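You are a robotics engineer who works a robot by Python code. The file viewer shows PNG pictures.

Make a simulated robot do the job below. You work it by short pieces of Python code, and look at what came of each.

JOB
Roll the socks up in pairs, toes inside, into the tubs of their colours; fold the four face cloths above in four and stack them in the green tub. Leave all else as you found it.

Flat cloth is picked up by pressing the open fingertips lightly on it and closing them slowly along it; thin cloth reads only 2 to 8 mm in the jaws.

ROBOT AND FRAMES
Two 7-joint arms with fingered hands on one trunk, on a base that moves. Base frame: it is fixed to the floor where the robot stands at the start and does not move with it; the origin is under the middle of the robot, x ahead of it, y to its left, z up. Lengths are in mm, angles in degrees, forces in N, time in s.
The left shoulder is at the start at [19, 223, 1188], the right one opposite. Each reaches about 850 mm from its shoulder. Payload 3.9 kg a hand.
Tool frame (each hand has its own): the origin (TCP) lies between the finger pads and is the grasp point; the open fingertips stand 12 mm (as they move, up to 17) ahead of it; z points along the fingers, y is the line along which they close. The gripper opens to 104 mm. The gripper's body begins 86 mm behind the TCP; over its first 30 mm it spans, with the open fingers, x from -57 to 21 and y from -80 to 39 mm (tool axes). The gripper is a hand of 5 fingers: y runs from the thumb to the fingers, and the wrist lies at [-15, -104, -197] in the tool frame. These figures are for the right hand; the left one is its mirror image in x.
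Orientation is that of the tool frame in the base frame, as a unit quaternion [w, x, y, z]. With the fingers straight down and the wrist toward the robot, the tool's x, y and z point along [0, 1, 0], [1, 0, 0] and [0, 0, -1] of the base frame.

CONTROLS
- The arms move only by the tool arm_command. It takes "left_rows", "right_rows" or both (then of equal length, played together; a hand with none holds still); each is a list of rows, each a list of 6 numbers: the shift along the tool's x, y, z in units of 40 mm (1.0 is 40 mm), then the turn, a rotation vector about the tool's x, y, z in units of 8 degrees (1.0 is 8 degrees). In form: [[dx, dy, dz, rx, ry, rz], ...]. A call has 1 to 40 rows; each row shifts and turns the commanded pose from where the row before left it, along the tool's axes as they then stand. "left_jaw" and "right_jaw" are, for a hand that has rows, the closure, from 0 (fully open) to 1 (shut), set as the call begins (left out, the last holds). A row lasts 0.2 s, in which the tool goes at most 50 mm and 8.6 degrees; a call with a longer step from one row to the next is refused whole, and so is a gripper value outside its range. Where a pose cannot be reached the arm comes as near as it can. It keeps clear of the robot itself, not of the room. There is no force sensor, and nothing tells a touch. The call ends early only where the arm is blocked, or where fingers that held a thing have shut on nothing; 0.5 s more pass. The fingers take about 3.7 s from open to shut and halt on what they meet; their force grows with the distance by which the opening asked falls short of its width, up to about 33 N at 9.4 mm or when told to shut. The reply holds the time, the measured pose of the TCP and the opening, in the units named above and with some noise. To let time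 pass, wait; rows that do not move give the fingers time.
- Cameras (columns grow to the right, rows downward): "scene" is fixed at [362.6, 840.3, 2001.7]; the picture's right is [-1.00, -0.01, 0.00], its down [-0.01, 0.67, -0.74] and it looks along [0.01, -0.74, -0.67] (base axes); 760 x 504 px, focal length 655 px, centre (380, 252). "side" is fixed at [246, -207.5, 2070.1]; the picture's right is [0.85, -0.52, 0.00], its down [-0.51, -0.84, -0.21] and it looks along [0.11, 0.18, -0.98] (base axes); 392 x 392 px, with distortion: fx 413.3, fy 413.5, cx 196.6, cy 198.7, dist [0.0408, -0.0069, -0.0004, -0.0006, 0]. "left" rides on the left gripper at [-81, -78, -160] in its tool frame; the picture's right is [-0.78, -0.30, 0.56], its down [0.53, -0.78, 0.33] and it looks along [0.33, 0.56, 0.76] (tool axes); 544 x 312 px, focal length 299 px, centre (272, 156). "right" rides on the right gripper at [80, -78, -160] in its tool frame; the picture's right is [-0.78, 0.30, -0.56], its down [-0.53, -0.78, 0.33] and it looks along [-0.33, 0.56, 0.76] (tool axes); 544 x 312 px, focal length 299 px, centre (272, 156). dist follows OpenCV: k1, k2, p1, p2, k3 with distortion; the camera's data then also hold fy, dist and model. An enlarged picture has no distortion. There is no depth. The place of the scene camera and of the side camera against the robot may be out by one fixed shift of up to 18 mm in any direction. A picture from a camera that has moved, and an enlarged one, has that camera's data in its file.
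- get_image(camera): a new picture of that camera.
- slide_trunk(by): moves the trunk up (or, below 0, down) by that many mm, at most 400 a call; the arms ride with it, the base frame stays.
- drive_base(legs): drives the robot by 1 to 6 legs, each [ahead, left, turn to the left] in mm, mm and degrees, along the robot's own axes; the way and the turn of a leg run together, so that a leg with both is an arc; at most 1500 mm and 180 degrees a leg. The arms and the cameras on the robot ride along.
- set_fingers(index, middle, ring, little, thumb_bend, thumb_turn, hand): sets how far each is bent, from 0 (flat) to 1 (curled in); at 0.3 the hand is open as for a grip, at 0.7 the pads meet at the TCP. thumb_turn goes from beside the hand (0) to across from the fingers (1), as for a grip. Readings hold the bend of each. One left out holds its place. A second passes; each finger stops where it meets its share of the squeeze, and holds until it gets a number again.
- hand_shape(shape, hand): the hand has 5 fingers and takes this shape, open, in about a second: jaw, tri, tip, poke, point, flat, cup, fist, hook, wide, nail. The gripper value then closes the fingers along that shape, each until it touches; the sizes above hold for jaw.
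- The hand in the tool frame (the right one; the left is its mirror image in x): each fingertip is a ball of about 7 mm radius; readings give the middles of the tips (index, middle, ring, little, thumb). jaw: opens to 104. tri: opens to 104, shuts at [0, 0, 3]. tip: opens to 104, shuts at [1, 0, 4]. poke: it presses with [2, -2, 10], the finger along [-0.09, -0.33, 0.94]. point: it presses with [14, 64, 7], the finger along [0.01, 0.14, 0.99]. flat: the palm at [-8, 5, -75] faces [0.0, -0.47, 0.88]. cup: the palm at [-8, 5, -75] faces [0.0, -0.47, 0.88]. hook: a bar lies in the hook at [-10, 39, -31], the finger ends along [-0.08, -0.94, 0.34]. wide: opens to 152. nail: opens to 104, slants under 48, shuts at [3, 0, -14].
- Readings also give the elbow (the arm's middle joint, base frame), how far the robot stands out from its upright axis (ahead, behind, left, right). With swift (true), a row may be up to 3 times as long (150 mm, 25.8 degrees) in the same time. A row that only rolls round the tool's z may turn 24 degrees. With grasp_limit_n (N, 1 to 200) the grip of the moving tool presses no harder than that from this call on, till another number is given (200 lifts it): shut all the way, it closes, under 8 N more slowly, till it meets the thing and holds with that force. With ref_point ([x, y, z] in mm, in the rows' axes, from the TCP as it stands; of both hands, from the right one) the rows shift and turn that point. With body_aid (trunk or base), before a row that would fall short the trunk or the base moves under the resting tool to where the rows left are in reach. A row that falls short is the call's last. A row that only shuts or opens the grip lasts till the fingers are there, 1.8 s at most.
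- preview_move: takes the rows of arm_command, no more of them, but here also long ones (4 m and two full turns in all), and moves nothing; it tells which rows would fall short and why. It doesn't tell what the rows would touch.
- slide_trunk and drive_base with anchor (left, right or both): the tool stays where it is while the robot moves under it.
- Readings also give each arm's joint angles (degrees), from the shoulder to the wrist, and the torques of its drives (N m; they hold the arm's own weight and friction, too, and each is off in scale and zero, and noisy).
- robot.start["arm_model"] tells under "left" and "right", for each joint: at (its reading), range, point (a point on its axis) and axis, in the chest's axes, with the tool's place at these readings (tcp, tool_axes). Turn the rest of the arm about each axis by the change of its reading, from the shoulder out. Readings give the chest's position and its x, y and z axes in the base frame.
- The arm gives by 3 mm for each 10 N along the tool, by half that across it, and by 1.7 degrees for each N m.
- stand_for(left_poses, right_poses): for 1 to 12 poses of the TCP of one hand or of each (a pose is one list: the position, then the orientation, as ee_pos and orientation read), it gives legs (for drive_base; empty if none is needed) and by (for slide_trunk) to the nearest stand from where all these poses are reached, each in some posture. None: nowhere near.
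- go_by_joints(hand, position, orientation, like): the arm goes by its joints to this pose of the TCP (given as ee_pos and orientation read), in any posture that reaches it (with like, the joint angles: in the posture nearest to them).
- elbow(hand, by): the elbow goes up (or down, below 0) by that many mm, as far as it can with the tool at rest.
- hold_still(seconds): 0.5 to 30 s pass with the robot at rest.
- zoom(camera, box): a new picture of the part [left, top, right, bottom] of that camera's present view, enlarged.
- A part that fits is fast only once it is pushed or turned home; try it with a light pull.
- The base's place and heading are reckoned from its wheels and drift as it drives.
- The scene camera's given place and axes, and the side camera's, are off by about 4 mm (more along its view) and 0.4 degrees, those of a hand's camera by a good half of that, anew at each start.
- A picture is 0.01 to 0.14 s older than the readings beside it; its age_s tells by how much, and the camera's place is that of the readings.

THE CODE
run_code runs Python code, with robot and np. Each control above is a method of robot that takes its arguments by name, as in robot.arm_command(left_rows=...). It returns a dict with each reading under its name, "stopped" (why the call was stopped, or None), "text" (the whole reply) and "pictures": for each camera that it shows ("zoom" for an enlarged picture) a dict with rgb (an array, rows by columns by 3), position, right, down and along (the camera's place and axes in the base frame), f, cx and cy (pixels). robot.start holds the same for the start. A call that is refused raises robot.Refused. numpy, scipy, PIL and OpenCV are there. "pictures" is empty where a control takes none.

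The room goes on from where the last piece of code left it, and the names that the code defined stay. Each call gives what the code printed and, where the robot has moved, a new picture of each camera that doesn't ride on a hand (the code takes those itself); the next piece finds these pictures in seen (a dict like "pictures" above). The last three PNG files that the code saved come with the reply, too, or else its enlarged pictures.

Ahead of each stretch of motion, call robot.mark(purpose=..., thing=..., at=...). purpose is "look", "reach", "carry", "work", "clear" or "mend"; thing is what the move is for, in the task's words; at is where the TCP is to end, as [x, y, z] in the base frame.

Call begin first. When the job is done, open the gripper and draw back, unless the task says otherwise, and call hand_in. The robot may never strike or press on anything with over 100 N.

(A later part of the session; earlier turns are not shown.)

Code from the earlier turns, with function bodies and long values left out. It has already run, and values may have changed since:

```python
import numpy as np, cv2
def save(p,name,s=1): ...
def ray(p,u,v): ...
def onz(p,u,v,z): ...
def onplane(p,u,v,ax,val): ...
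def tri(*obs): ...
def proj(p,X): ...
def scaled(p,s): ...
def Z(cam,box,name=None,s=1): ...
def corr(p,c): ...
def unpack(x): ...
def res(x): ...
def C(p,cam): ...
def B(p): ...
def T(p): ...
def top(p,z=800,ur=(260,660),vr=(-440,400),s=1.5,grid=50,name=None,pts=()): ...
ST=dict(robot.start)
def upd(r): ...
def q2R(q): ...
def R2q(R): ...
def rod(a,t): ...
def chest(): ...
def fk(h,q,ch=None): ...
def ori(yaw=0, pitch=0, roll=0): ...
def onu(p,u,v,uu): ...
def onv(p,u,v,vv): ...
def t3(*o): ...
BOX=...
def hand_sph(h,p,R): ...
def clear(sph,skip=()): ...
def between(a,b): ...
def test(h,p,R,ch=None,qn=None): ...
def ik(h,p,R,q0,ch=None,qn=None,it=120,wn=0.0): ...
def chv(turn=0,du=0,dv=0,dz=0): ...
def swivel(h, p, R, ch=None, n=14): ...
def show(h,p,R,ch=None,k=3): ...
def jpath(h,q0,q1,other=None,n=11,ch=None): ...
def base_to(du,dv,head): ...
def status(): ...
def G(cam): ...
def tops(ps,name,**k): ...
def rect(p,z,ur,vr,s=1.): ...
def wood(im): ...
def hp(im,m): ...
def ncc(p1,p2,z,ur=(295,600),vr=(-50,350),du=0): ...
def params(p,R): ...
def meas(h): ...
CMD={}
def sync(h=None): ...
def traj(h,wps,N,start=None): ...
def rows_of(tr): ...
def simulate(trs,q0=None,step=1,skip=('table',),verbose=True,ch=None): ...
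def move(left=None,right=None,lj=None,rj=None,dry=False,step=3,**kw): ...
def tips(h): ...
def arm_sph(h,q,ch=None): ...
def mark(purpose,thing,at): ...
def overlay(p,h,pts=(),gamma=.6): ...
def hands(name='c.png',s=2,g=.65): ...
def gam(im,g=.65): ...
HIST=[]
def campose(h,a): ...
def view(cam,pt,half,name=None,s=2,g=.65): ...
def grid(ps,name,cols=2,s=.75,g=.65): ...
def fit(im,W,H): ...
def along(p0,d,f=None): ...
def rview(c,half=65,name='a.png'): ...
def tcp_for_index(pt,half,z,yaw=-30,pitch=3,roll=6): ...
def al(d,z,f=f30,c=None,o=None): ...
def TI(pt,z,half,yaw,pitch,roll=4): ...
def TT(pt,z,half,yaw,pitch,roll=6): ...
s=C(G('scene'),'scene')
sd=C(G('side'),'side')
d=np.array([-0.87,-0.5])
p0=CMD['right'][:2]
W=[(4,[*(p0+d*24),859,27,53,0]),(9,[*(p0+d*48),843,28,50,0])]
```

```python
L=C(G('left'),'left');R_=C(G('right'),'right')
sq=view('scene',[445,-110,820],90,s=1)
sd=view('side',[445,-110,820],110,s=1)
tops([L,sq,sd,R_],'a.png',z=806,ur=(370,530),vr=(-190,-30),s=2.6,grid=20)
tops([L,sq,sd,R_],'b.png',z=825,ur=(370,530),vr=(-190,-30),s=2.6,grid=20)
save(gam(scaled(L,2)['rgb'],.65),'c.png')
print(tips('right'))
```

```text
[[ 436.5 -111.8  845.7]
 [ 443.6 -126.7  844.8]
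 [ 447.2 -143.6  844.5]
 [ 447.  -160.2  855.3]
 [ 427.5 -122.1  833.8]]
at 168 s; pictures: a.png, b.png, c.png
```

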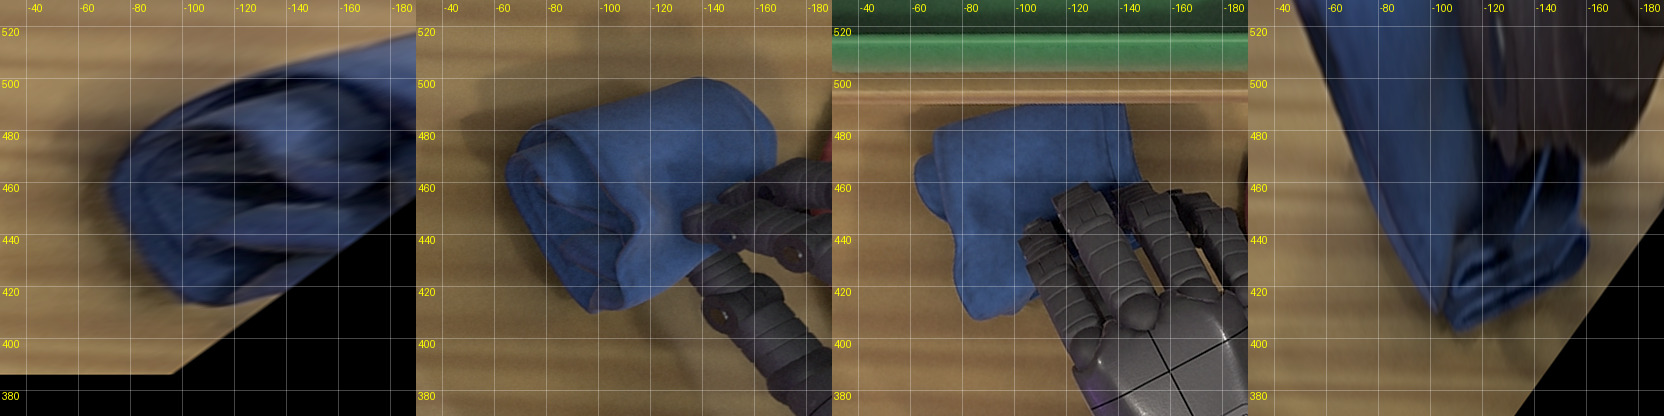

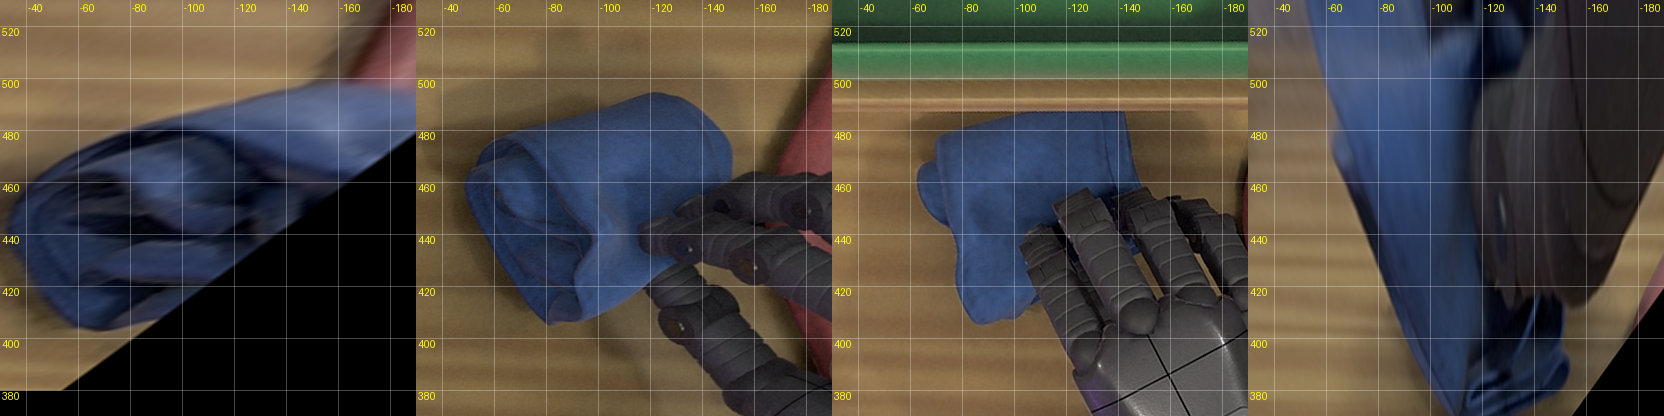

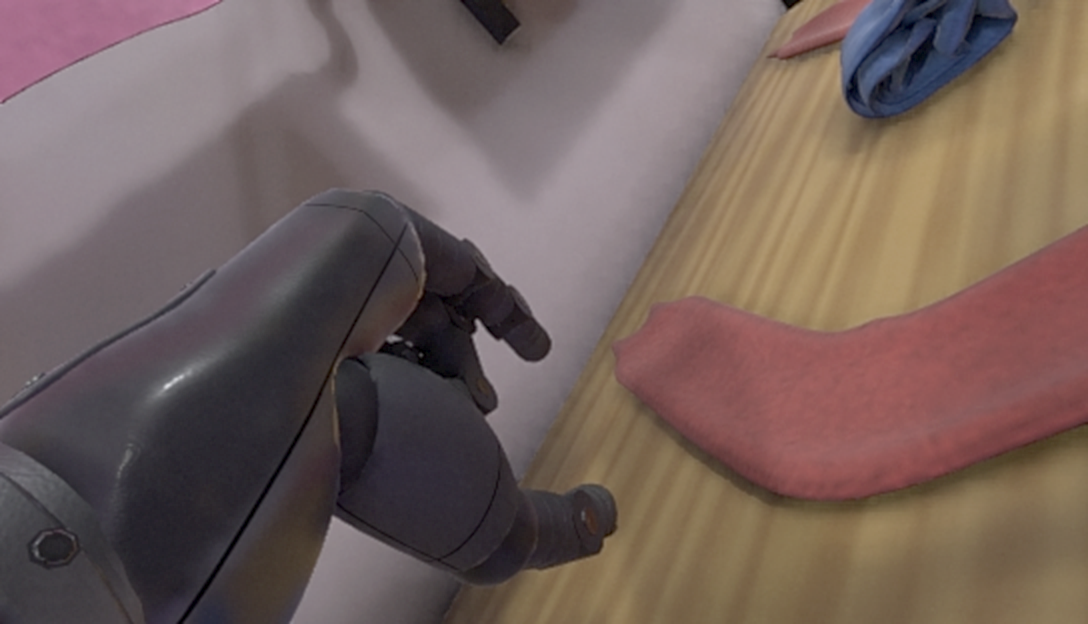

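```python
W=[(2,[431.5,-120.3,845,28,48,0]),(6,[433,-120,850,26,35,1]),(11,[443,-117,850,23,19,3]),(16,[452.5,-114,833,20.5,7,4]),(20,[453.5,-113.5,813,20,3,4])]
_=move(right=W,dry=True)
for pit in(5,15,25,35):
  for yaw in (-10,0,15):
    test('right',[543,-285,1112],ori(yaw,pit,0))
```

```text
max step 6.6 3.8
 0 r [ -4  34 -23 109 -12  -3  40] e0 [(50, 'rtable', 'elb'), (155, 'shelf', 'lit')] | (245, 'fm', 'fm')
 3 r [ -1  38 -27 112  -9 -10  42] e0 [(49, 'rtable', 'elb'), (149, 'shelf', 'kn')] | (242, 'fm', 'fm')
 6 r [ 10  45 -37 117   1 -27  43] e0 [(68, 'rtable', 'elb'), (138, 'shelf', 'kn')] | (235, 'fm', 'fm')
 9 r [ 21  47 -44 117  13 -39  41] e0 [(86, 'rtable', 'elb'), (117, 'shelf', 'heel')] | (228, 'fm', 'fm')
12 r [ 29  46 -48 115  24 -50  38] e0 [(96, 'rtable', 'elb'), (96, 'shelf', 'heel')] | (224, 'fm', 'fm')
15 r [ 34  42 -50 111  30 -57  36] e0 [(80, 'shelf', 'wrist'), (95, 'tubs', 'wrist')] | (223, 'fm', 'fm')
18 r [ 36  40 -51 107  33 -60  35] e0 [(72, 'shelf', 'wrist'), (88, 'tubs', 'wrist')] | (224, 'fm', 'kn')
20 r [ 36  40 -52 105  33 -60  35] e0 [(71, 'shelf', 'wrist'), (88, 'tubs', 'wrist')] | (224, 'fm', 'kn')
every row is in reach
right fingertips at the last pose, as now bent (base frame): [[414.0, -223.0, 809.0], [416.0, -240.0, 807.0], [412.0, -257.0, 809.0], [416.0, -272.0, 821.0], [398.0, -229.0, 809.0]]
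right [ 543 -285 1112] q [  60.   22.   -7.   95.   17. -110.   15.] err 0.0 elb [ 258. -319. 1047.] [(-11, 'tubs', 'thm'), (32, 'wall', 'fm'), (35, 'shelf', 'thm')]
right [ 543 -285 1112] q [  60.   23.   -5.   94.   24. -108.    7.] err 0.0 elb [ 256. -326. 1047.] [(-11, 'tubs', 'thm'), (32, 'wall', 'fm'), (35, 'shelf', 'thm')]
right [ 543 -285 1112] q [  61.   23.   -1.   90.   34. -107.   -7.] err 0.0 elb [ 256. -331. 1051.] [(-11, 'tubs', 'thm'), (24, 'wall', 'lit'), (35, 'shelf', 'thm')]
right [ 543 -285 1112] q [  54.   22.   -5.  104.   14. -103.   15.] err 0.0 elb [ 240. -320. 1017.] [(-11, 'tubs', 'thm'), (25, 'shelf', 'thm'), (39, 'wall', 'fm')]
right [ 543 -285 1112] q [  53.   23.   -2.  103.   23. -101.    7.] err 0.0 elb [ 236. -328. 1016.] [(-11, 'tubs', 'thm'), (25, 'shelf', 'thm'), (40, 'wall', 'fm')]
right [ 543 -285 1112] q [ 54.  24.   3.  98.  36. -99.  -7.] err 0.0 elb [ 236. -333. 1021.] [(-11, 'tubs', 'thm'), (25, 'shelf', 'thm'), (33, 'wall', 'lit')]
right [ 543 -285 1112] q [ 47.  22.  -4. 111.  11. -94.  15.] err 0.0 elb [ 217. -321.  988.] [(-16, 'tubs', 'thb'), (13, 'shelf', 'thm'), (48, 'wall', 'fm')]
right [ 543 -285 1112] q [ 46.  23.   1. 110.  22. -91.   7.] err 0.0 elb [ 212. -328.  986.] [(-16, 'tubs', 'thb'), (13, 'shelf', 'thm'), (48, 'wall', 'fm')]
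right [ 543 -285 1112] q [ 47.  24.   7. 105.  38. -90.  -8.] err 0.0 elb [ 213. -335.  991.] [(-16, 'tubs', 'thb'), (13, 'shelf', 'thm'), (43, 'wall', 'lit')]
right [ 543 -285 1112] q [ 39.  22.  -3. 117.   7. -83.  17.] err 0.0 elb [ 189. -324.  960.] [(-18, 'tubs', 'thb'), (2, 'shelf', 'thm'), (57, 'wall', 'fm')]
right [ 543 -285 1112] q [ 38.  23.   3. 115.  20. -79.   7.] err 0.0 elb [ 183. -329.  959.] [(-18, 'tubs', 'thb'), (2, 'shelf', 'thm'), (58, 'wall', 'fm')]
right [ 543 -285 1112] q [ 39.  23.  11. 109.  40. -79.  -9.] err 0.0 elb [ 185. -335.  963.] [(-18, 'tubs', 'thb'), (2, 'shelf', 'thm'), (53, 'wall', 'fm')]
at 168 s; pictures: scene, side
```

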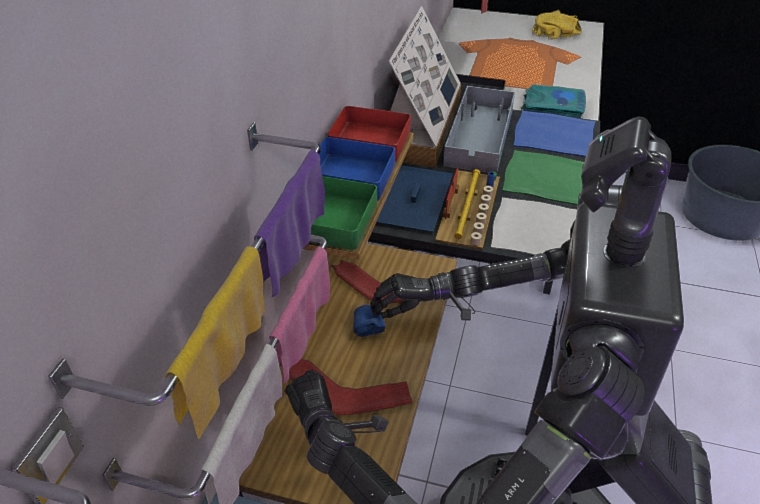

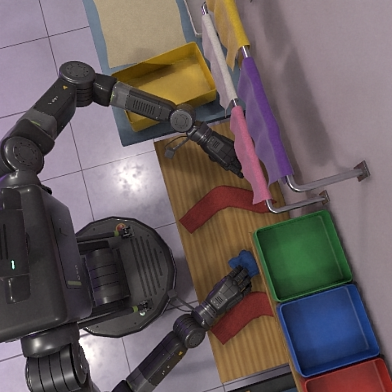

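```python
mark('reach','blue socks',W[-1][1])
move(right=W,rj=0.13)
print(tips('right'))
a1,b1=rview([450,-115,820],80)
q=view('scene',[450,-115,825],110,name='b.png',s=1,g=.8)
print(ST['right_fingertips']); print(robot.start['arm_model']['right'].keys() if isinstance(robot.start['arm_model']['right'],dict) else '')
print(robot.start['arm_model']['right'])
```

```text
right at [ 454.8 -113.3  816.4   20.3    3.9    4.2] off [1.3 0.2 3.4 0.3 0.9 0.2] gap 90.7 elb [ 149. -403.  984.]
[[ 502.5  -89.7  815.9]
 [ 509.2 -105.3  816.5]
 [ 513.9 -120.7  817.5]
 [ 515.8 -137.8  831.7]
 [ 404.9 -131.8  809.5]]
[[5.3, 52.8, 4.5], [-11.6, 53.7, 2.7], [-27.5, 52.8, 0.5], [-43.1, 49.7, -15.1], [-0.3, -53.6, 3.2]]
dict_keys(['at', 'range', 'point', 'axis', 'slides', 'tcp', 'tool_axes'])
{'at': [-25.22, 143.53, 80.82, 60.52, 105.14, -105.91, 24.45], 'range': [[-66.0, 170.0], [-23.0, 147.0], [-147.0, 147.0], [2.0, 144.0], [-164.0, 164.0], [-115.0, 115.0], [-172.0, 172.0]], 'point': [[39.8, -152.2, 0.8], [39.8, -221.7, 0.9], [73.4, -280.0, 72.4], [159.9, -400.3, 248.7], [211.5, -379.8, 330.4], [316.7, -297.7, 486.8], [351.1, -297.7, 443.9]], 'axis': [[0.0, -1.0, 0.0012], [-0.9048, 0.0005, 0.4259], [0.3425, -0.5936, 0.7282], [-0.8528, 0.1289, 0.5061], [0.5118, 0.3993, 0.7607], [0.3232, -0.9099, 0.2602], [0.6252, -0.0011, -0.7805]], 'slides': [False, False, False, False, False, False, False], 'tcp': [427.0, -283.0, 292.7], 'tool_axes': [[-0.0002, 1.0, -0.0016], [0.9996, 0.0002, 0.0296], [0.0296, -0.0016, -0.9996]]}
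at 173 s; pictures: scene, side, a.png, b.png
```

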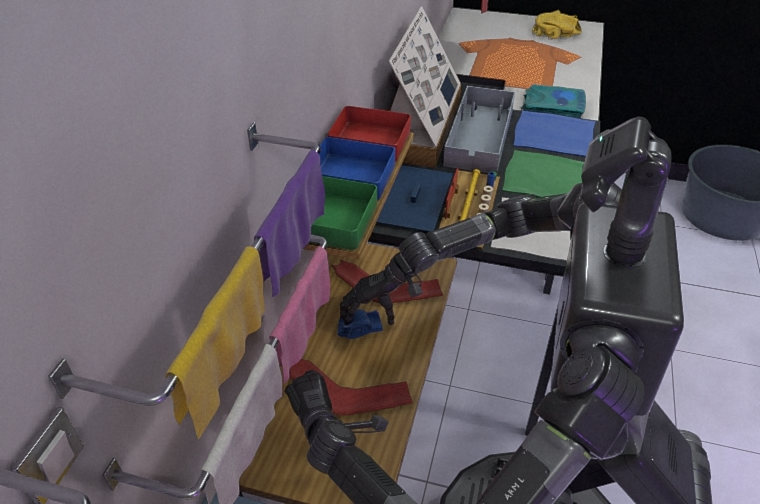

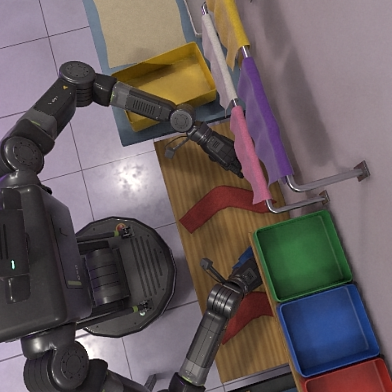

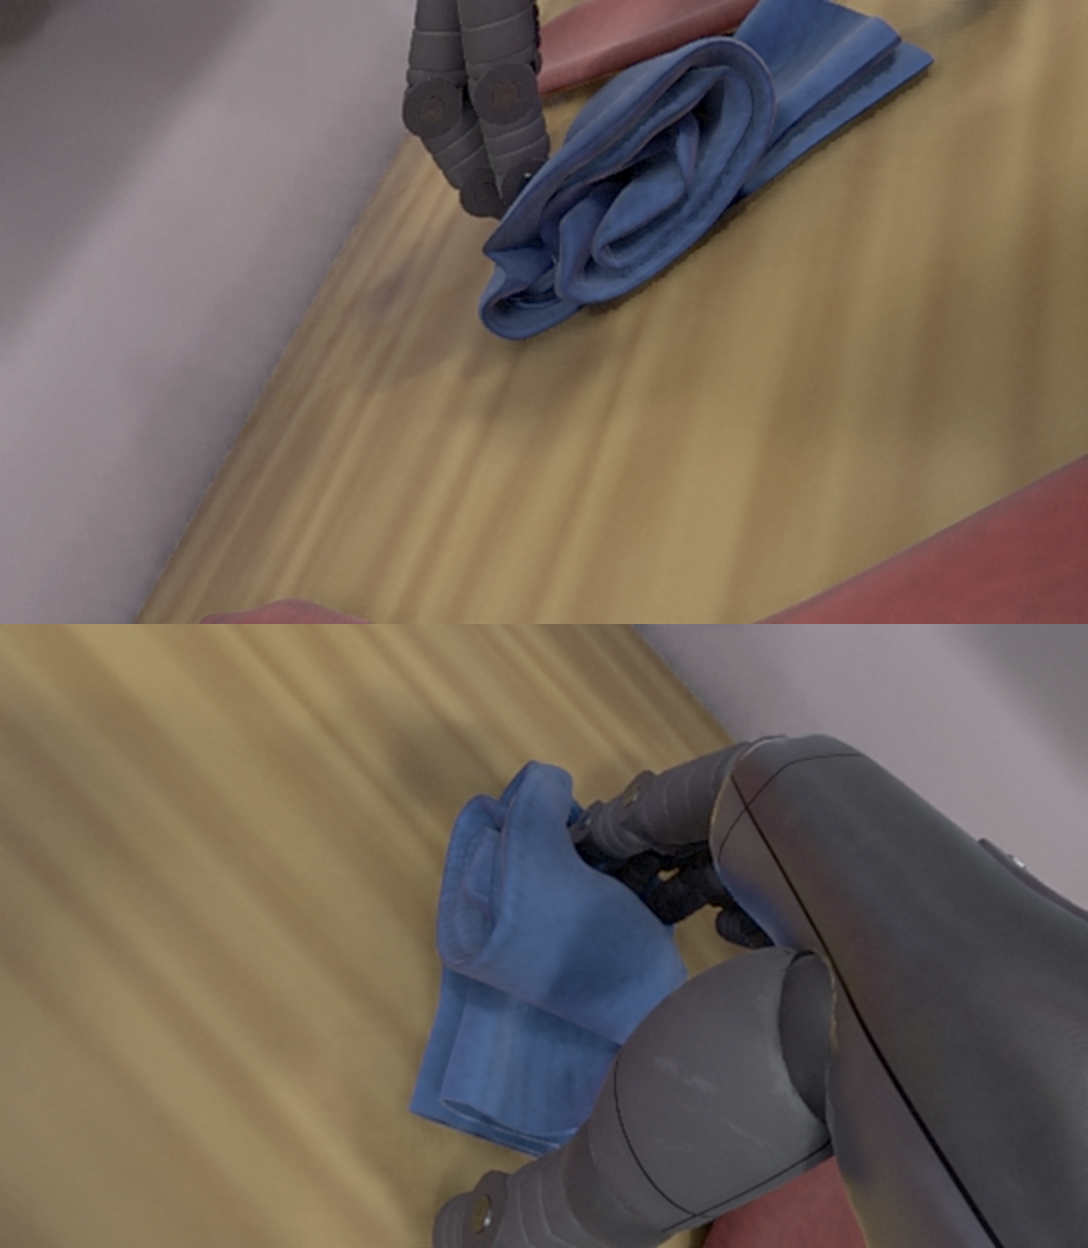

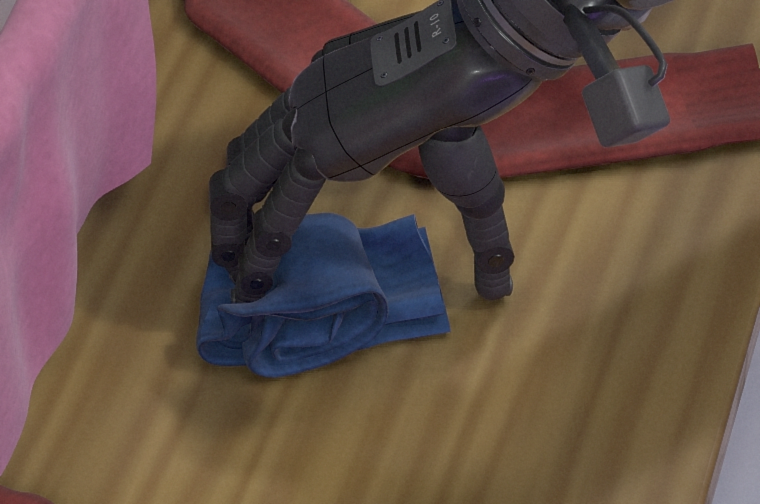

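```python
print([h[0] for h in HIST])
grid([h[1] for h in HIST[-9:]],'a.png',cols=3,s=.55)
L=C(G('left'),'left');R_=C(G('right'),'right')
sq=view('scene',[470,-105,820],90,s=1)
tops([L,sq,R_],'b.png',z=808,ur=(390,560),vr=(-190,-20),s=3,grid=20)
```

```text
[70.6, 72.2, 74.9, 77.8, 83.3, 86.6, 88.8, 91.2, 93.4, 97.5, 104.5, 110.7, 113.2, 117.2, 119.3, 121.5, 125.3, 133.8, 137.1, 140.4, 148.7, 151.0, 165.9, 168.2, 172.8]
at 173 s; pictures: a.png, b.png
```

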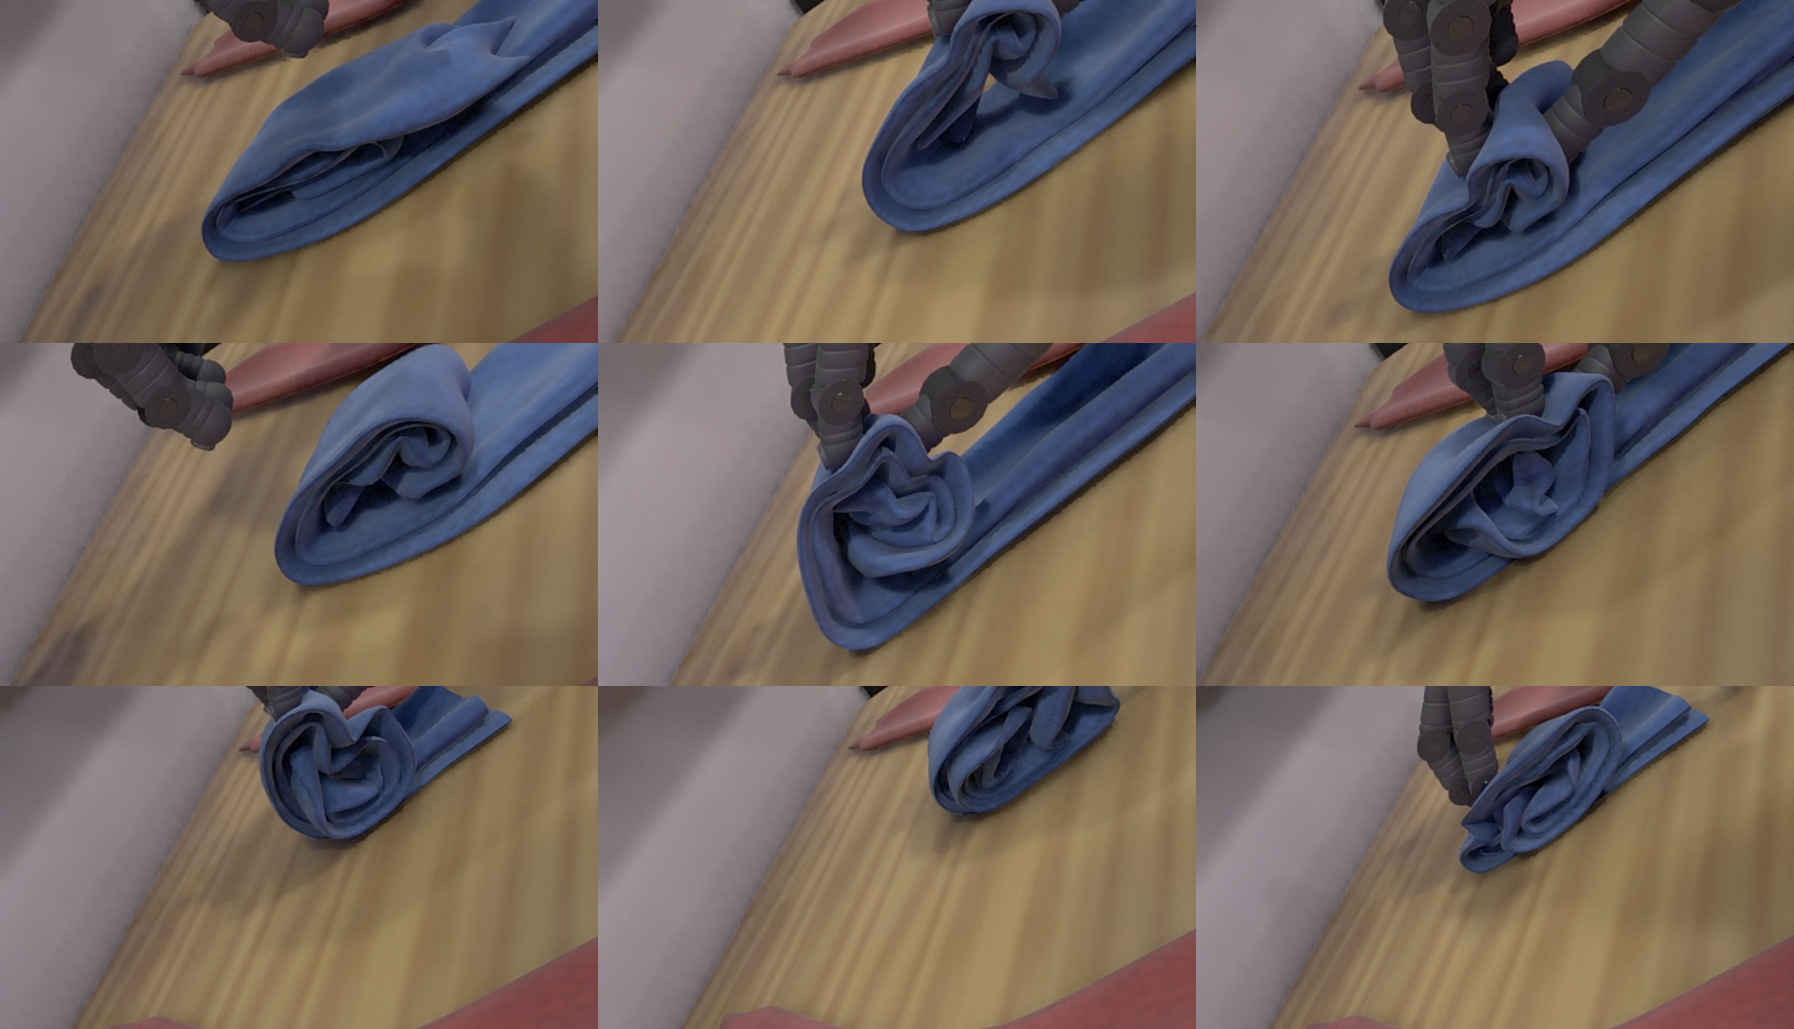

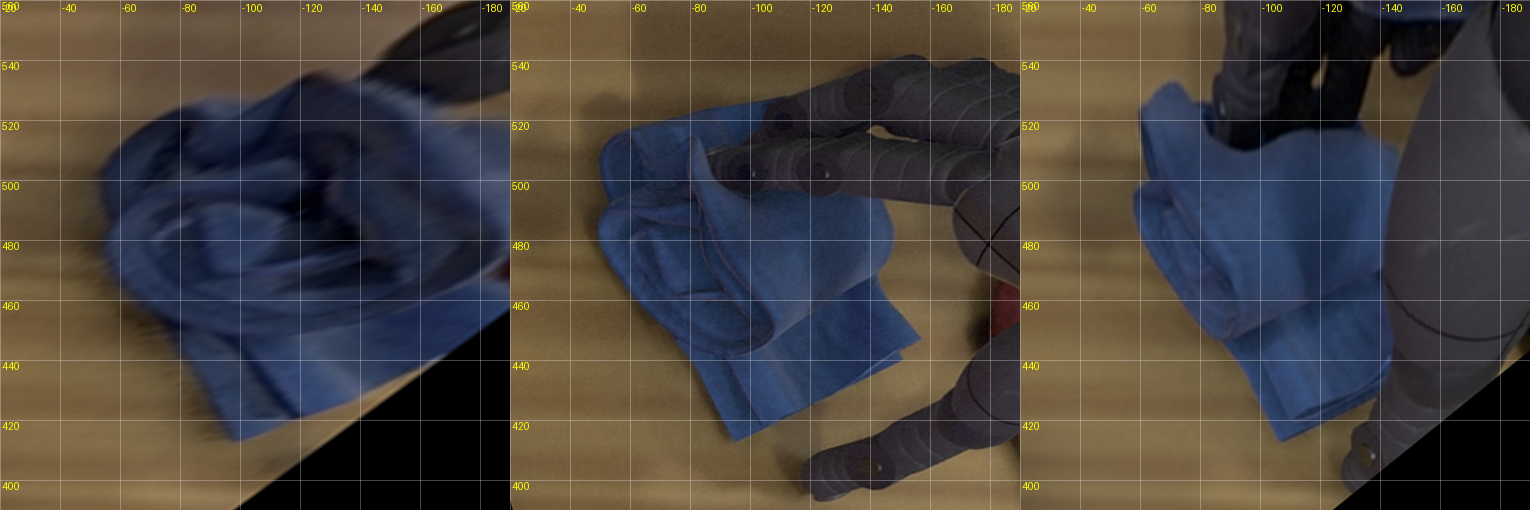

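```python
W=[(3,[455,-113,838,20,8,4]),(6,[478,-101,841,17,7,4]),(8,[489,-95,834,16,3,4])]
_=move(right=W+[(11,[489,-95,817,16,-4,4])],dry=True)
mark('mend','blue socks',W[-1][1])
move(right=W)
print(tips('right'))
a1,b1=rview([480,-100,820],80)
L=C(G('left'),'left');R_=C(G('right'),'right')
sq=view('scene',[470,-105,820],90,s=1)
tops([L,sq,R_],'b.png',z=815,ur=(390,560),vr=(-190,-20),s=3,grid=20)
```

```text
max step 11.7 2.9
 0 r [ 37  40 -53 105  33 -60  35] e0 [(71, 'shelf', 'wrist'), (88, 'tubs', 'wrist')] | (224, 'fm', 'kn')
 3 r [ 36  42 -51 110  31 -58  37] e0 [(75, 'shelf', 'wrist'), (90, 'tubs', 'wrist')] | (221, 'fm', 'fm')
 6 r [ 39  37 -51 105  29 -62  39] e0 [(53, 'shelf', 'wrist'), (69, 'tubs', 'wrist')] | (208, 'fm', 'kn')
 9 r [ 43  33 -53  98  34 -66  36] e0 [(28, 'shelf', 'wrist'), (47, 'tubs', 'wrist')] | (201, 'fm', 'kn')
11 r [ 45  31 -54  94  37 -68  34] e0 [(22, 'shelf', 'wrist'), (42, 'tubs', 'wrist')] | (194, 'fm', 'cam')
every row is in reach
right fingertips at the last pose, as now bent (base frame): [[498.0, -214.0, 808.0], [499.0, -231.0, 808.0], [499.0, -247.0, 810.0], [496.0, -263.0, 824.0], [392.0, -222.0, 817.0]]
right at [489.1 -95.1 832.8  16.    3.    4. ] off [ 0.1 -0.1 -1.2  0.   0.  -0. ] gap 90.7 elb [ 179. -372.  982.]
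[[ 537.8  -74.9  831.9]
 [ 542.5  -92.   830.8]
 [ 547.5 -106.9  833.2]
 [ 547.5 -123.3  847.4]
 [ 437.9 -109.9  826.8]]
at 175 s; pictures: scene, side, a.png, b.png
```

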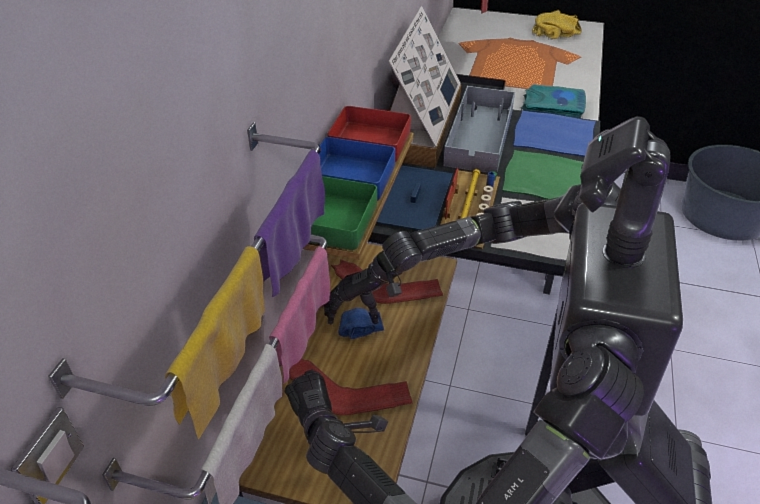

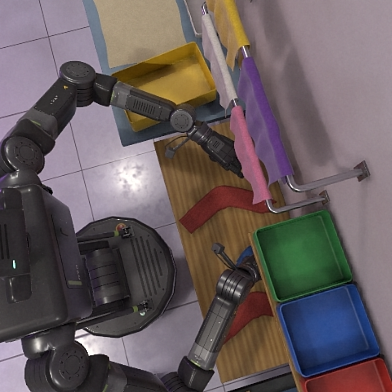

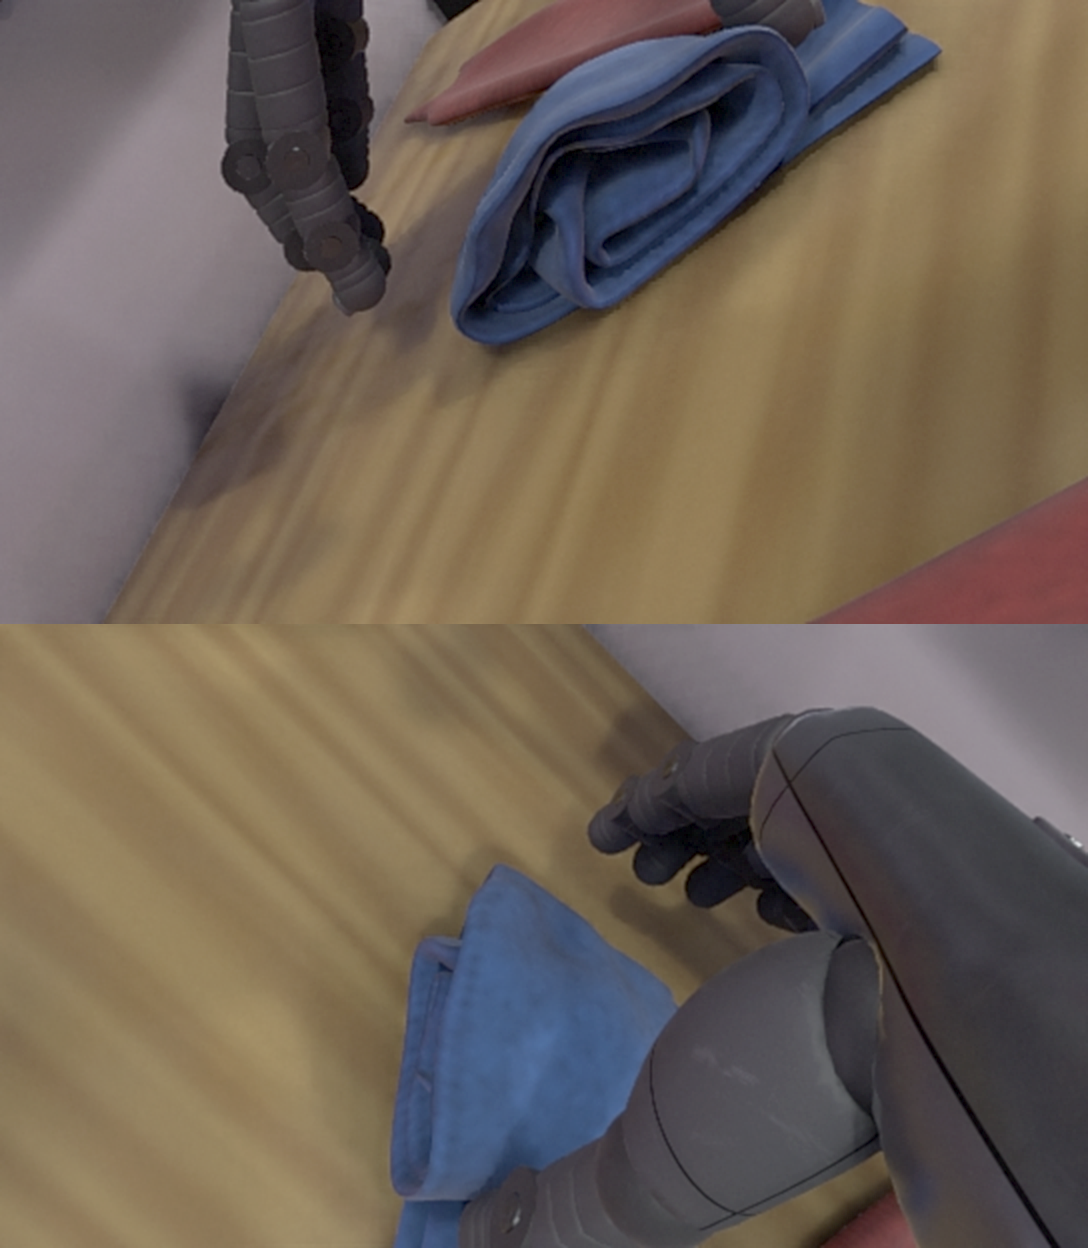

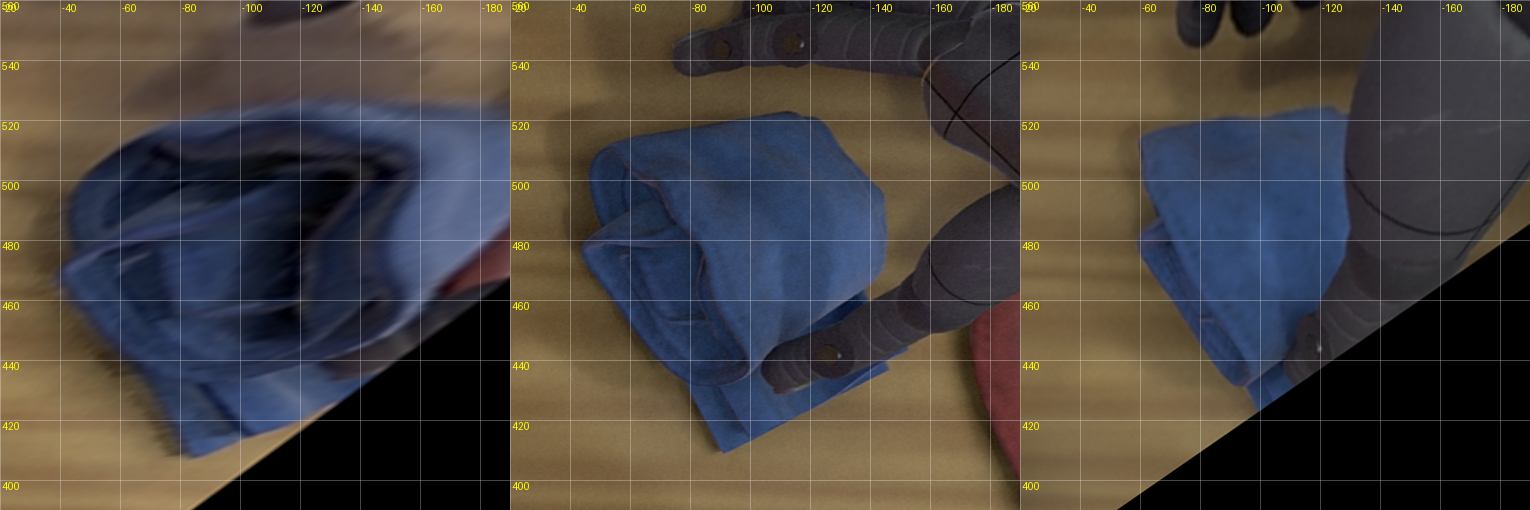

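```python
mark('reach','blue socks',[484,-97,817])
move(right=[(3,[484,-97.5,817.5,17,-4,4])])
W=[(7,[476,-100,817.5,18,-5,4]),(14,[465,-103,819,19,-6,4]),(16,[465,-103,819,19,-6,4])]
move(right=W,rj=0.72,grasp_limit_n=5)
print(tips('right'))
a1,b1=rview([465,-103,825],80)
q=view('scene',[450,-115,825],110,name='b.png',s=1,g=.8)
```

```text
right at [484.1 -97.7 817.   17.1  -4.    4.1] off [ 0.1 -0.2 -0.5  0.1  0.   0.1] gap 90.7 elb [ 189. -363.  986.]
right at [ 465.7 -103.4  817.2   19.1   -6.4    4.1] off [ 0.7 -0.4 -1.8  0.1 -0.4  0.1] gap 22.8 elb [ 185. -372.  988.]
[[ 479.   -92.   811.9]
 [ 483.4 -109.3  810.6]
 [ 485.5 -124.9  814.5]
 [ 493.3 -139.9  824.8]
 [ 445.9 -109.9  816.6]]
at 180 s; pictures: scene, side, a.png, b.png
```

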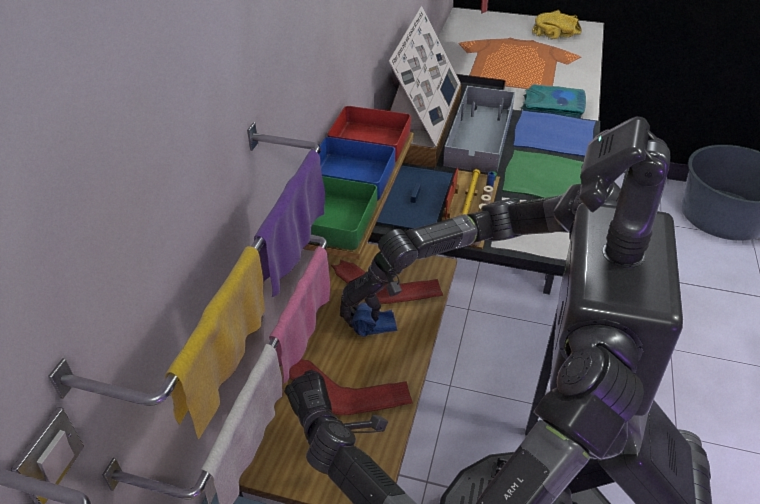

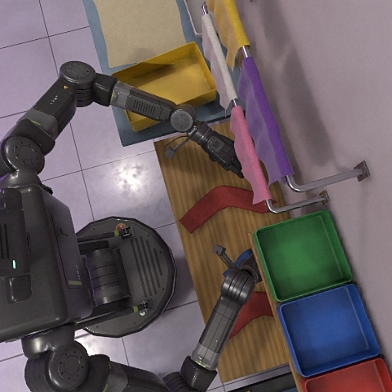

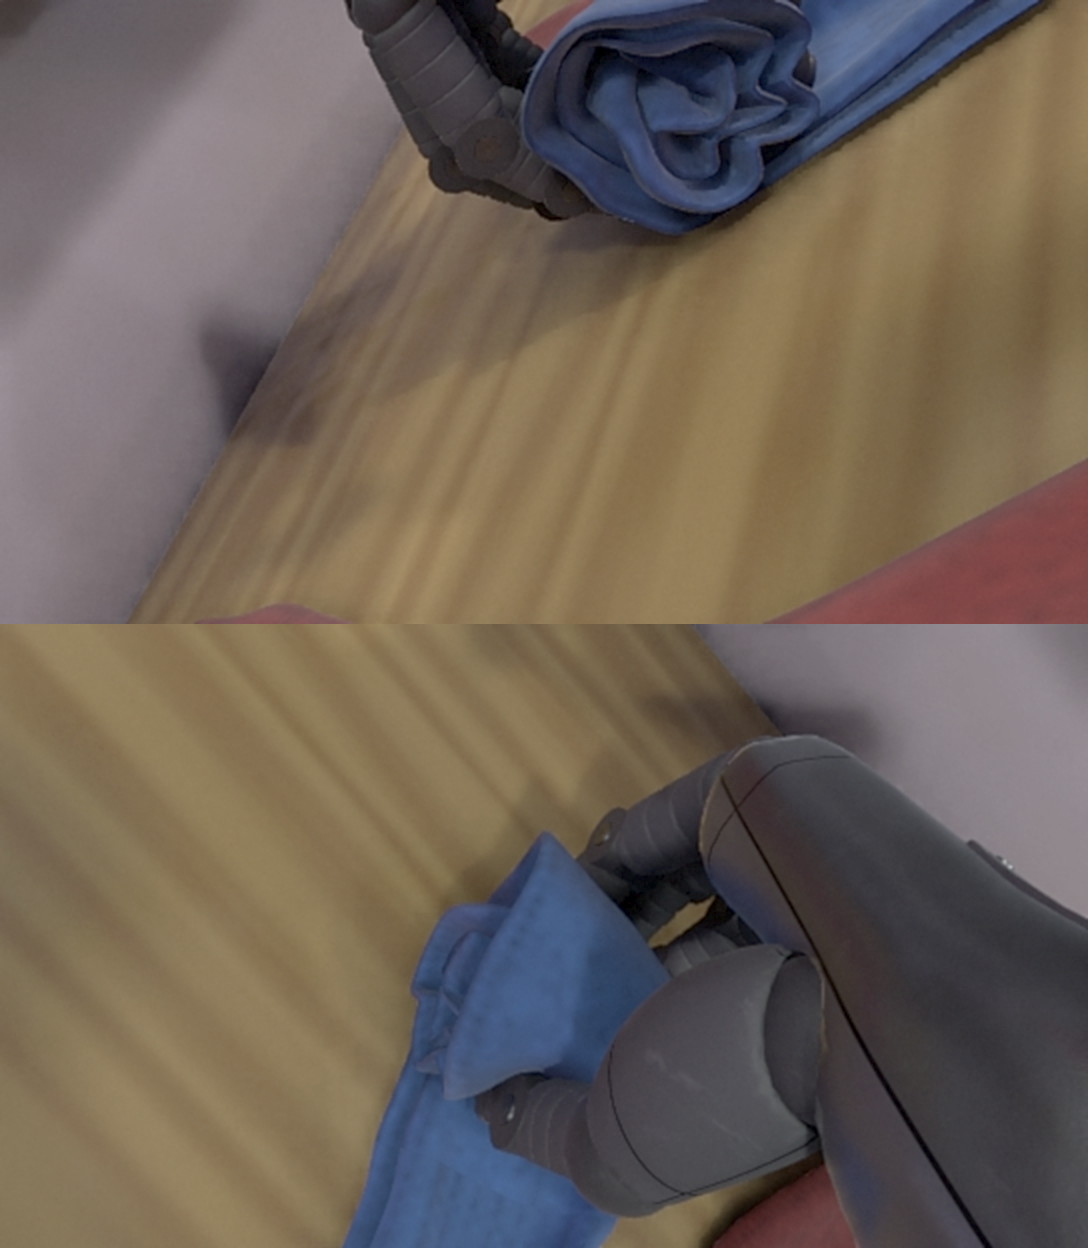

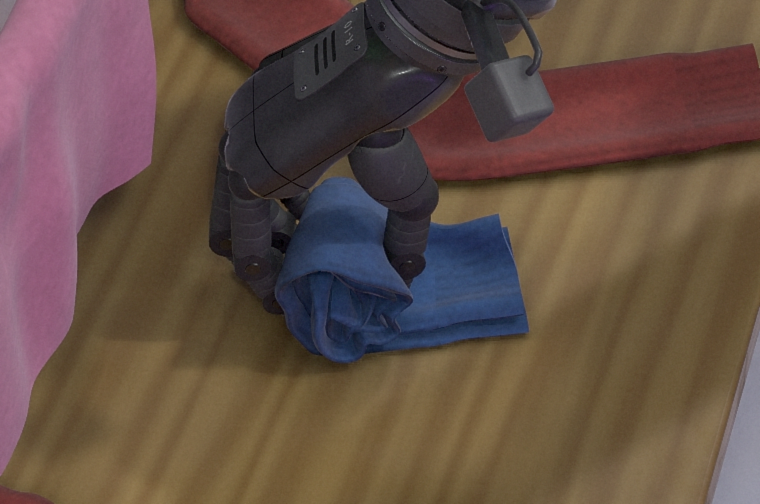

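```python
W=[(4,[448,-112,862,18,10,3]),(9,[390,-170,975,12,27,1]),(15,[360,-255,1130,5,35,0]),(20,[400,-284,1215,1,36,0]),(24,[470,-287,1218,0,37,0])]
_=move(right=W+[(30,[570,-287,1170,0,38,0]),(34,[590,-287,1128,0,38,0])],dry=True,step=2)
```

```text
max step 32.7 5.3
 0 r [ 44  34 -53  99  40 -70  32] e0 [(27, 'shelf', 'wrist'), (46, 'tubs', 'wrist')] | (208, 'fm', 'kn')
 2 r [ 41  37 -52 105  35 -67  35] e0 [(46, 'shelf', 'wrist'), (61, 'tubs', 'wrist')] | (211, 'fm', 'kn')
 4 r [ 35  42 -49 115  27 -63  41] e0 [(72, 'shelf', 'heel'), (90, 'tubs', 'flange')] | (219, 'fm', 'fm')
 6 r [ 30  49 -45 126  19 -62  47] e0 [(75, 'shelf', 'palm'), (88, 'bracket', 'kn')] | (241, 'fm', 'fm')
 8 r [ 25  57 -39 138  14 -63  55] e0 [(54, 'shelf', 'kn'), (73, 'tubs', 'kn')] | (286, 'fm', 'fm')
10 r [ 19  62 -26 142  21 -62  53] e15 [(17, 'shelf', 'lit'), (35, 'tubs', 'lit')] | (331, 'fm', 'fm')
12 r [ 17  74 -12 142  37 -56  54] e33 [(15, 'shelf', 'fm'), (17, 'tubs', 'fm')] | (390, 'fm', 'fm')
14 r [ 16 107 -11 142  38 -36  79] e36 [(30, 'tubs', 'fm'), (69, 'shelf', 'fm')] | (447, 'fm', 'fm')
16 r [ 20 122 -12 142  38 -30  91] e26 [(65, 'tubs', 'fm'), (115, 'shelf', 'fm')] | (487, 'fm', 'fm')
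18 r [ 22 127  -9 142  39 -33  95] e4 [(97, 'tubs', 'fm'), (152, 'shelf', 'fm')] | (512, 'up', 'cam')
20 r [ 18 129  -4 138  41 -33  96] e0 [(108, 'tubs', 'fm'), (150, 'shelf', 'thm')] | (519, 'fm', 'thm')
22 r [  9 128   2 133  39 -34  97] e0 [(91, 'tubs', 'thm'), (130, 'shelf', 'thm')] | (512, 'fm', 'thm')
24 r [ -1 129   9 126  37 -33  99] e0 [(62, 'tubs', 'thm'), (113, 'shelf', 'thm')] | (504, 'fm', 'thm')
26 r [-12 129  15 120  33 -33 101] e0 [(37, 'tubs', 'thm'), (95, 'wall', 'fm')] | (494, 'kn', 'cam')
28 r [-22 130  21 114  27 -33 105] e0 [(17, 'tubs', 'thm'), (58, 'wall', 'fm')] | (472, 'kn', 'cam')
30 r [-30 130  25 109  23 -33 107] e0 [(-4, 'tubs', 'thm'), (34, 'wall', 'fm')] | (452, 'fm', 'cam')
32 r [-37 130  28 107  18 -34 110] e0 [(-11, 'tubs', 'thm'), (20, 'wall', 'fm')] | (432, 'fm', 'cam')
34 r [-41 130  30 106  15 -34 112] e0 [(-18, 'tubs', 'thb'), (14, 'wall', 'fm')] | (420, 'fm', 'cam')
right hand would fall short: row 10, 11, 12, 13, 14, 15 (row 10: joint 4 at its end (1 is at the shoulder); short by 11.0 mm and 1.0 degrees; another posture of the arm reaches the last pose; with body_aid the robot looks for a place from which the rows are in reach)
right fingertips at the last pose, as now bent (base frame): [[510.0, -431.0, 1134.0], [505.0, -447.0, 1133.0], [494.0, -461.0, 1133.0], [485.0, -475.0, 1144.0], [479.0, -429.0, 1111.0]]
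at 180 s; pictures: scene, side
```

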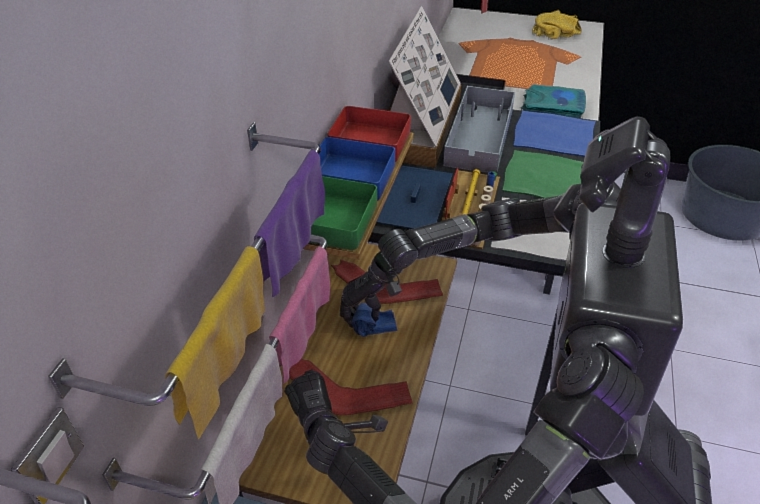

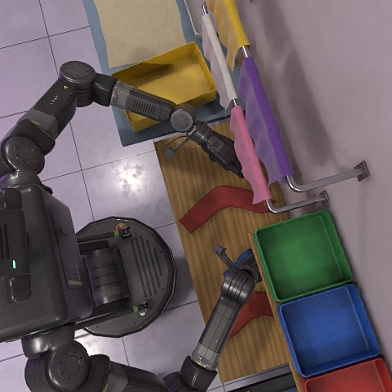

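```python
W=[(4,[425,-120,862,18,2,3]),(9,[378,-175,975,14,8,1]),(15,[368,-255,1130,6,12,0]),(20,[405,-284,1212,1,22,0]),(24,[470,-287,1218,0,32,0])]
_=move(right=W+[(30,[570,-287,1170,0,38,0]),(34,[590,-287,1128,0,38,0])],dry=True,step=2)
```

```text
max step 31.8 2.9
 0 r [ 44  34 -53  99  40 -70  32] e0 [(27, 'shelf', 'wrist'), (46, 'tubs', 'wrist')] | (208, 'fm', 'kn')
 2 r [ 41  38 -52 106  38 -70  35] e0 [(44, 'shelf', 'wrist'), (58, 'tubs', 'wrist')] | (214, 'fm', 'kn')
 4 r [ 38  43 -50 117  34 -71  40] e0 [(68, 'shelf', 'flange'), (85, 'tubs', 'flange')] | (227, 'fm', 'fm')
 6 r [ 37  49 -46 126  35 -74  44] e0 [(68, 'shelf', 'heel'), (82, 'tubs', 'heel')] | (249, 'fm', 'fm')
 8 r [ 39  55 -41 134  39 -78  47] e0 [(49, 'shelf', 'kn'), (68, 'tubs', 'kn')] | (285, 'fm', 'fm')
10 r [ 42  61 -36 138  47 -81  48] e0 [(22, 'shelf', 'lit'), (40, 'tubs', 'lit')] | (327, 'fm', 'fm')
12 r [ 48  66 -29 139  57 -84  48] e0 [(20, 'shelf', 'fm'), (25, 'tubs', 'lit')] | (378, 'fm', 'fm')
14 r [ 54  69 -24 137  65 -89  47] e0 [(30, 'tubs', 'fm'), (57, 'shelf', 'fm')] | (428, 'fm', 'fm')
16 r [ 61  69 -22 134  69 -93  46] e0 [(48, 'tubs', 'fm'), (96, 'shelf', 'fm')] | (467, 'fm', 'fm')
18 r [ 67  67 -22 130  67 -96  44] e0 [(77, 'tubs', 'fm'), (134, 'shelf', 'fm')] | (502, 'fm', 'fm')
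20 r [ 68  66 -22 128  63 -94  43] e0 [(96, 'tubs', 'fm'), (155, 'shelf', 'thm')] | (521, 'fm', 'fm')
22 r [ 66  64 -23 126  56 -88  42] e0 [(94, 'tubs', 'thm'), (137, 'shelf', 'thm')] | (517, 'fm', 'thm')
24 r [ 64  62 -25 123  49 -82  41] e0 [(67, 'tubs', 'thm'), (119, 'shelf', 'thm')] | (507, 'fm', 'thm')
26 r [ 63  59 -27 118  43 -76  40] e0 [(40, 'tubs', 'thm'), (93, 'wall', 'fm')] | (495, 'fm', 'thm')
28 r [ 60  55 -29 113  37 -69  39] e0 [(17, 'tubs', 'thm'), (58, 'wall', 'fm')] | (473, 'kn', 'cam')
30 r [ 58  53 -31 109  33 -64  38] e0 [(-4, 'tubs', 'thm'), (34, 'wall', 'fm')] | (452, 'fm', 'cam')
32 r [ 56  52 -32 107  30 -61  39] e0 [(-11, 'tubs', 'thm'), (20, 'wall', 'fm')] | (432, 'fm', 'cam')
34 r [ 54  51 -32 106  28 -58  39] e0 [(-18, 'tubs', 'thb'), (14, 'wall', 'fm')] | (420, 'fm', 'cam')
every row is in reach
right fingertips at the last pose, as now bent (base frame): [[510.0, -431.0, 1134.0], [505.0, -448.0, 1134.0], [494.0, -461.0, 1134.0], [485.0, -475.0, 1144.0], [479.0, -429.0, 1112.0]]
at 180 s; pictures: scene, side
```

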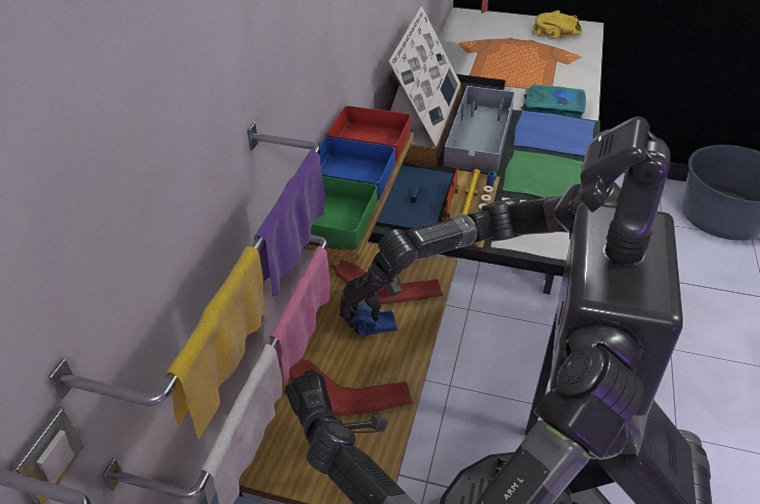

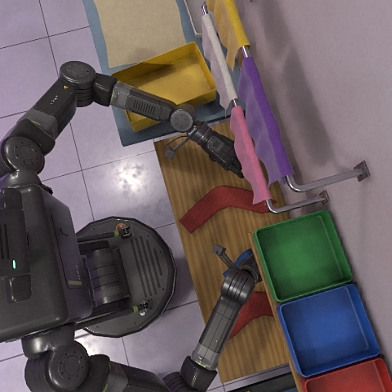

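```python
W=[(4,[428,-118,866,18,2,3]),(9,[372,-172,978,14,5,1]),(15,[364,-255,1132,6,9,0]),(20,[405,-284,1214,1,22,0]),(23,[450,-287,1220,0,30,0])]
mark('carry','blue socks',[590,-287,1128])
move(right=W,rj=0.8)
R_=C(G('right'),'right');save(gam(scaled(R_,2)['rgb'],.65),'a.png')
q=view('scene',[500,-290,1170],170,name='b.png',s=1,g=.8)
sd=view('side',[500,-290,1170],170,s=1)
tops([R_,q,sd],'c.png',z=1151,ur=(420,660),vr=(-420,-160),s=2.2,grid=20)
```

```text
right at [ 4.5050e+02 -2.8800e+02  1.2184e+03  2.0000e-01  3.0000e+01  3.0000e-01] off [ 0.5 -1.  -1.6  0.2 -0.   0.3] gap 7.4 elb [ 136. -492. 1136.]
at 186 s; pictures: scene, side, a.png, b.png, c.png
```

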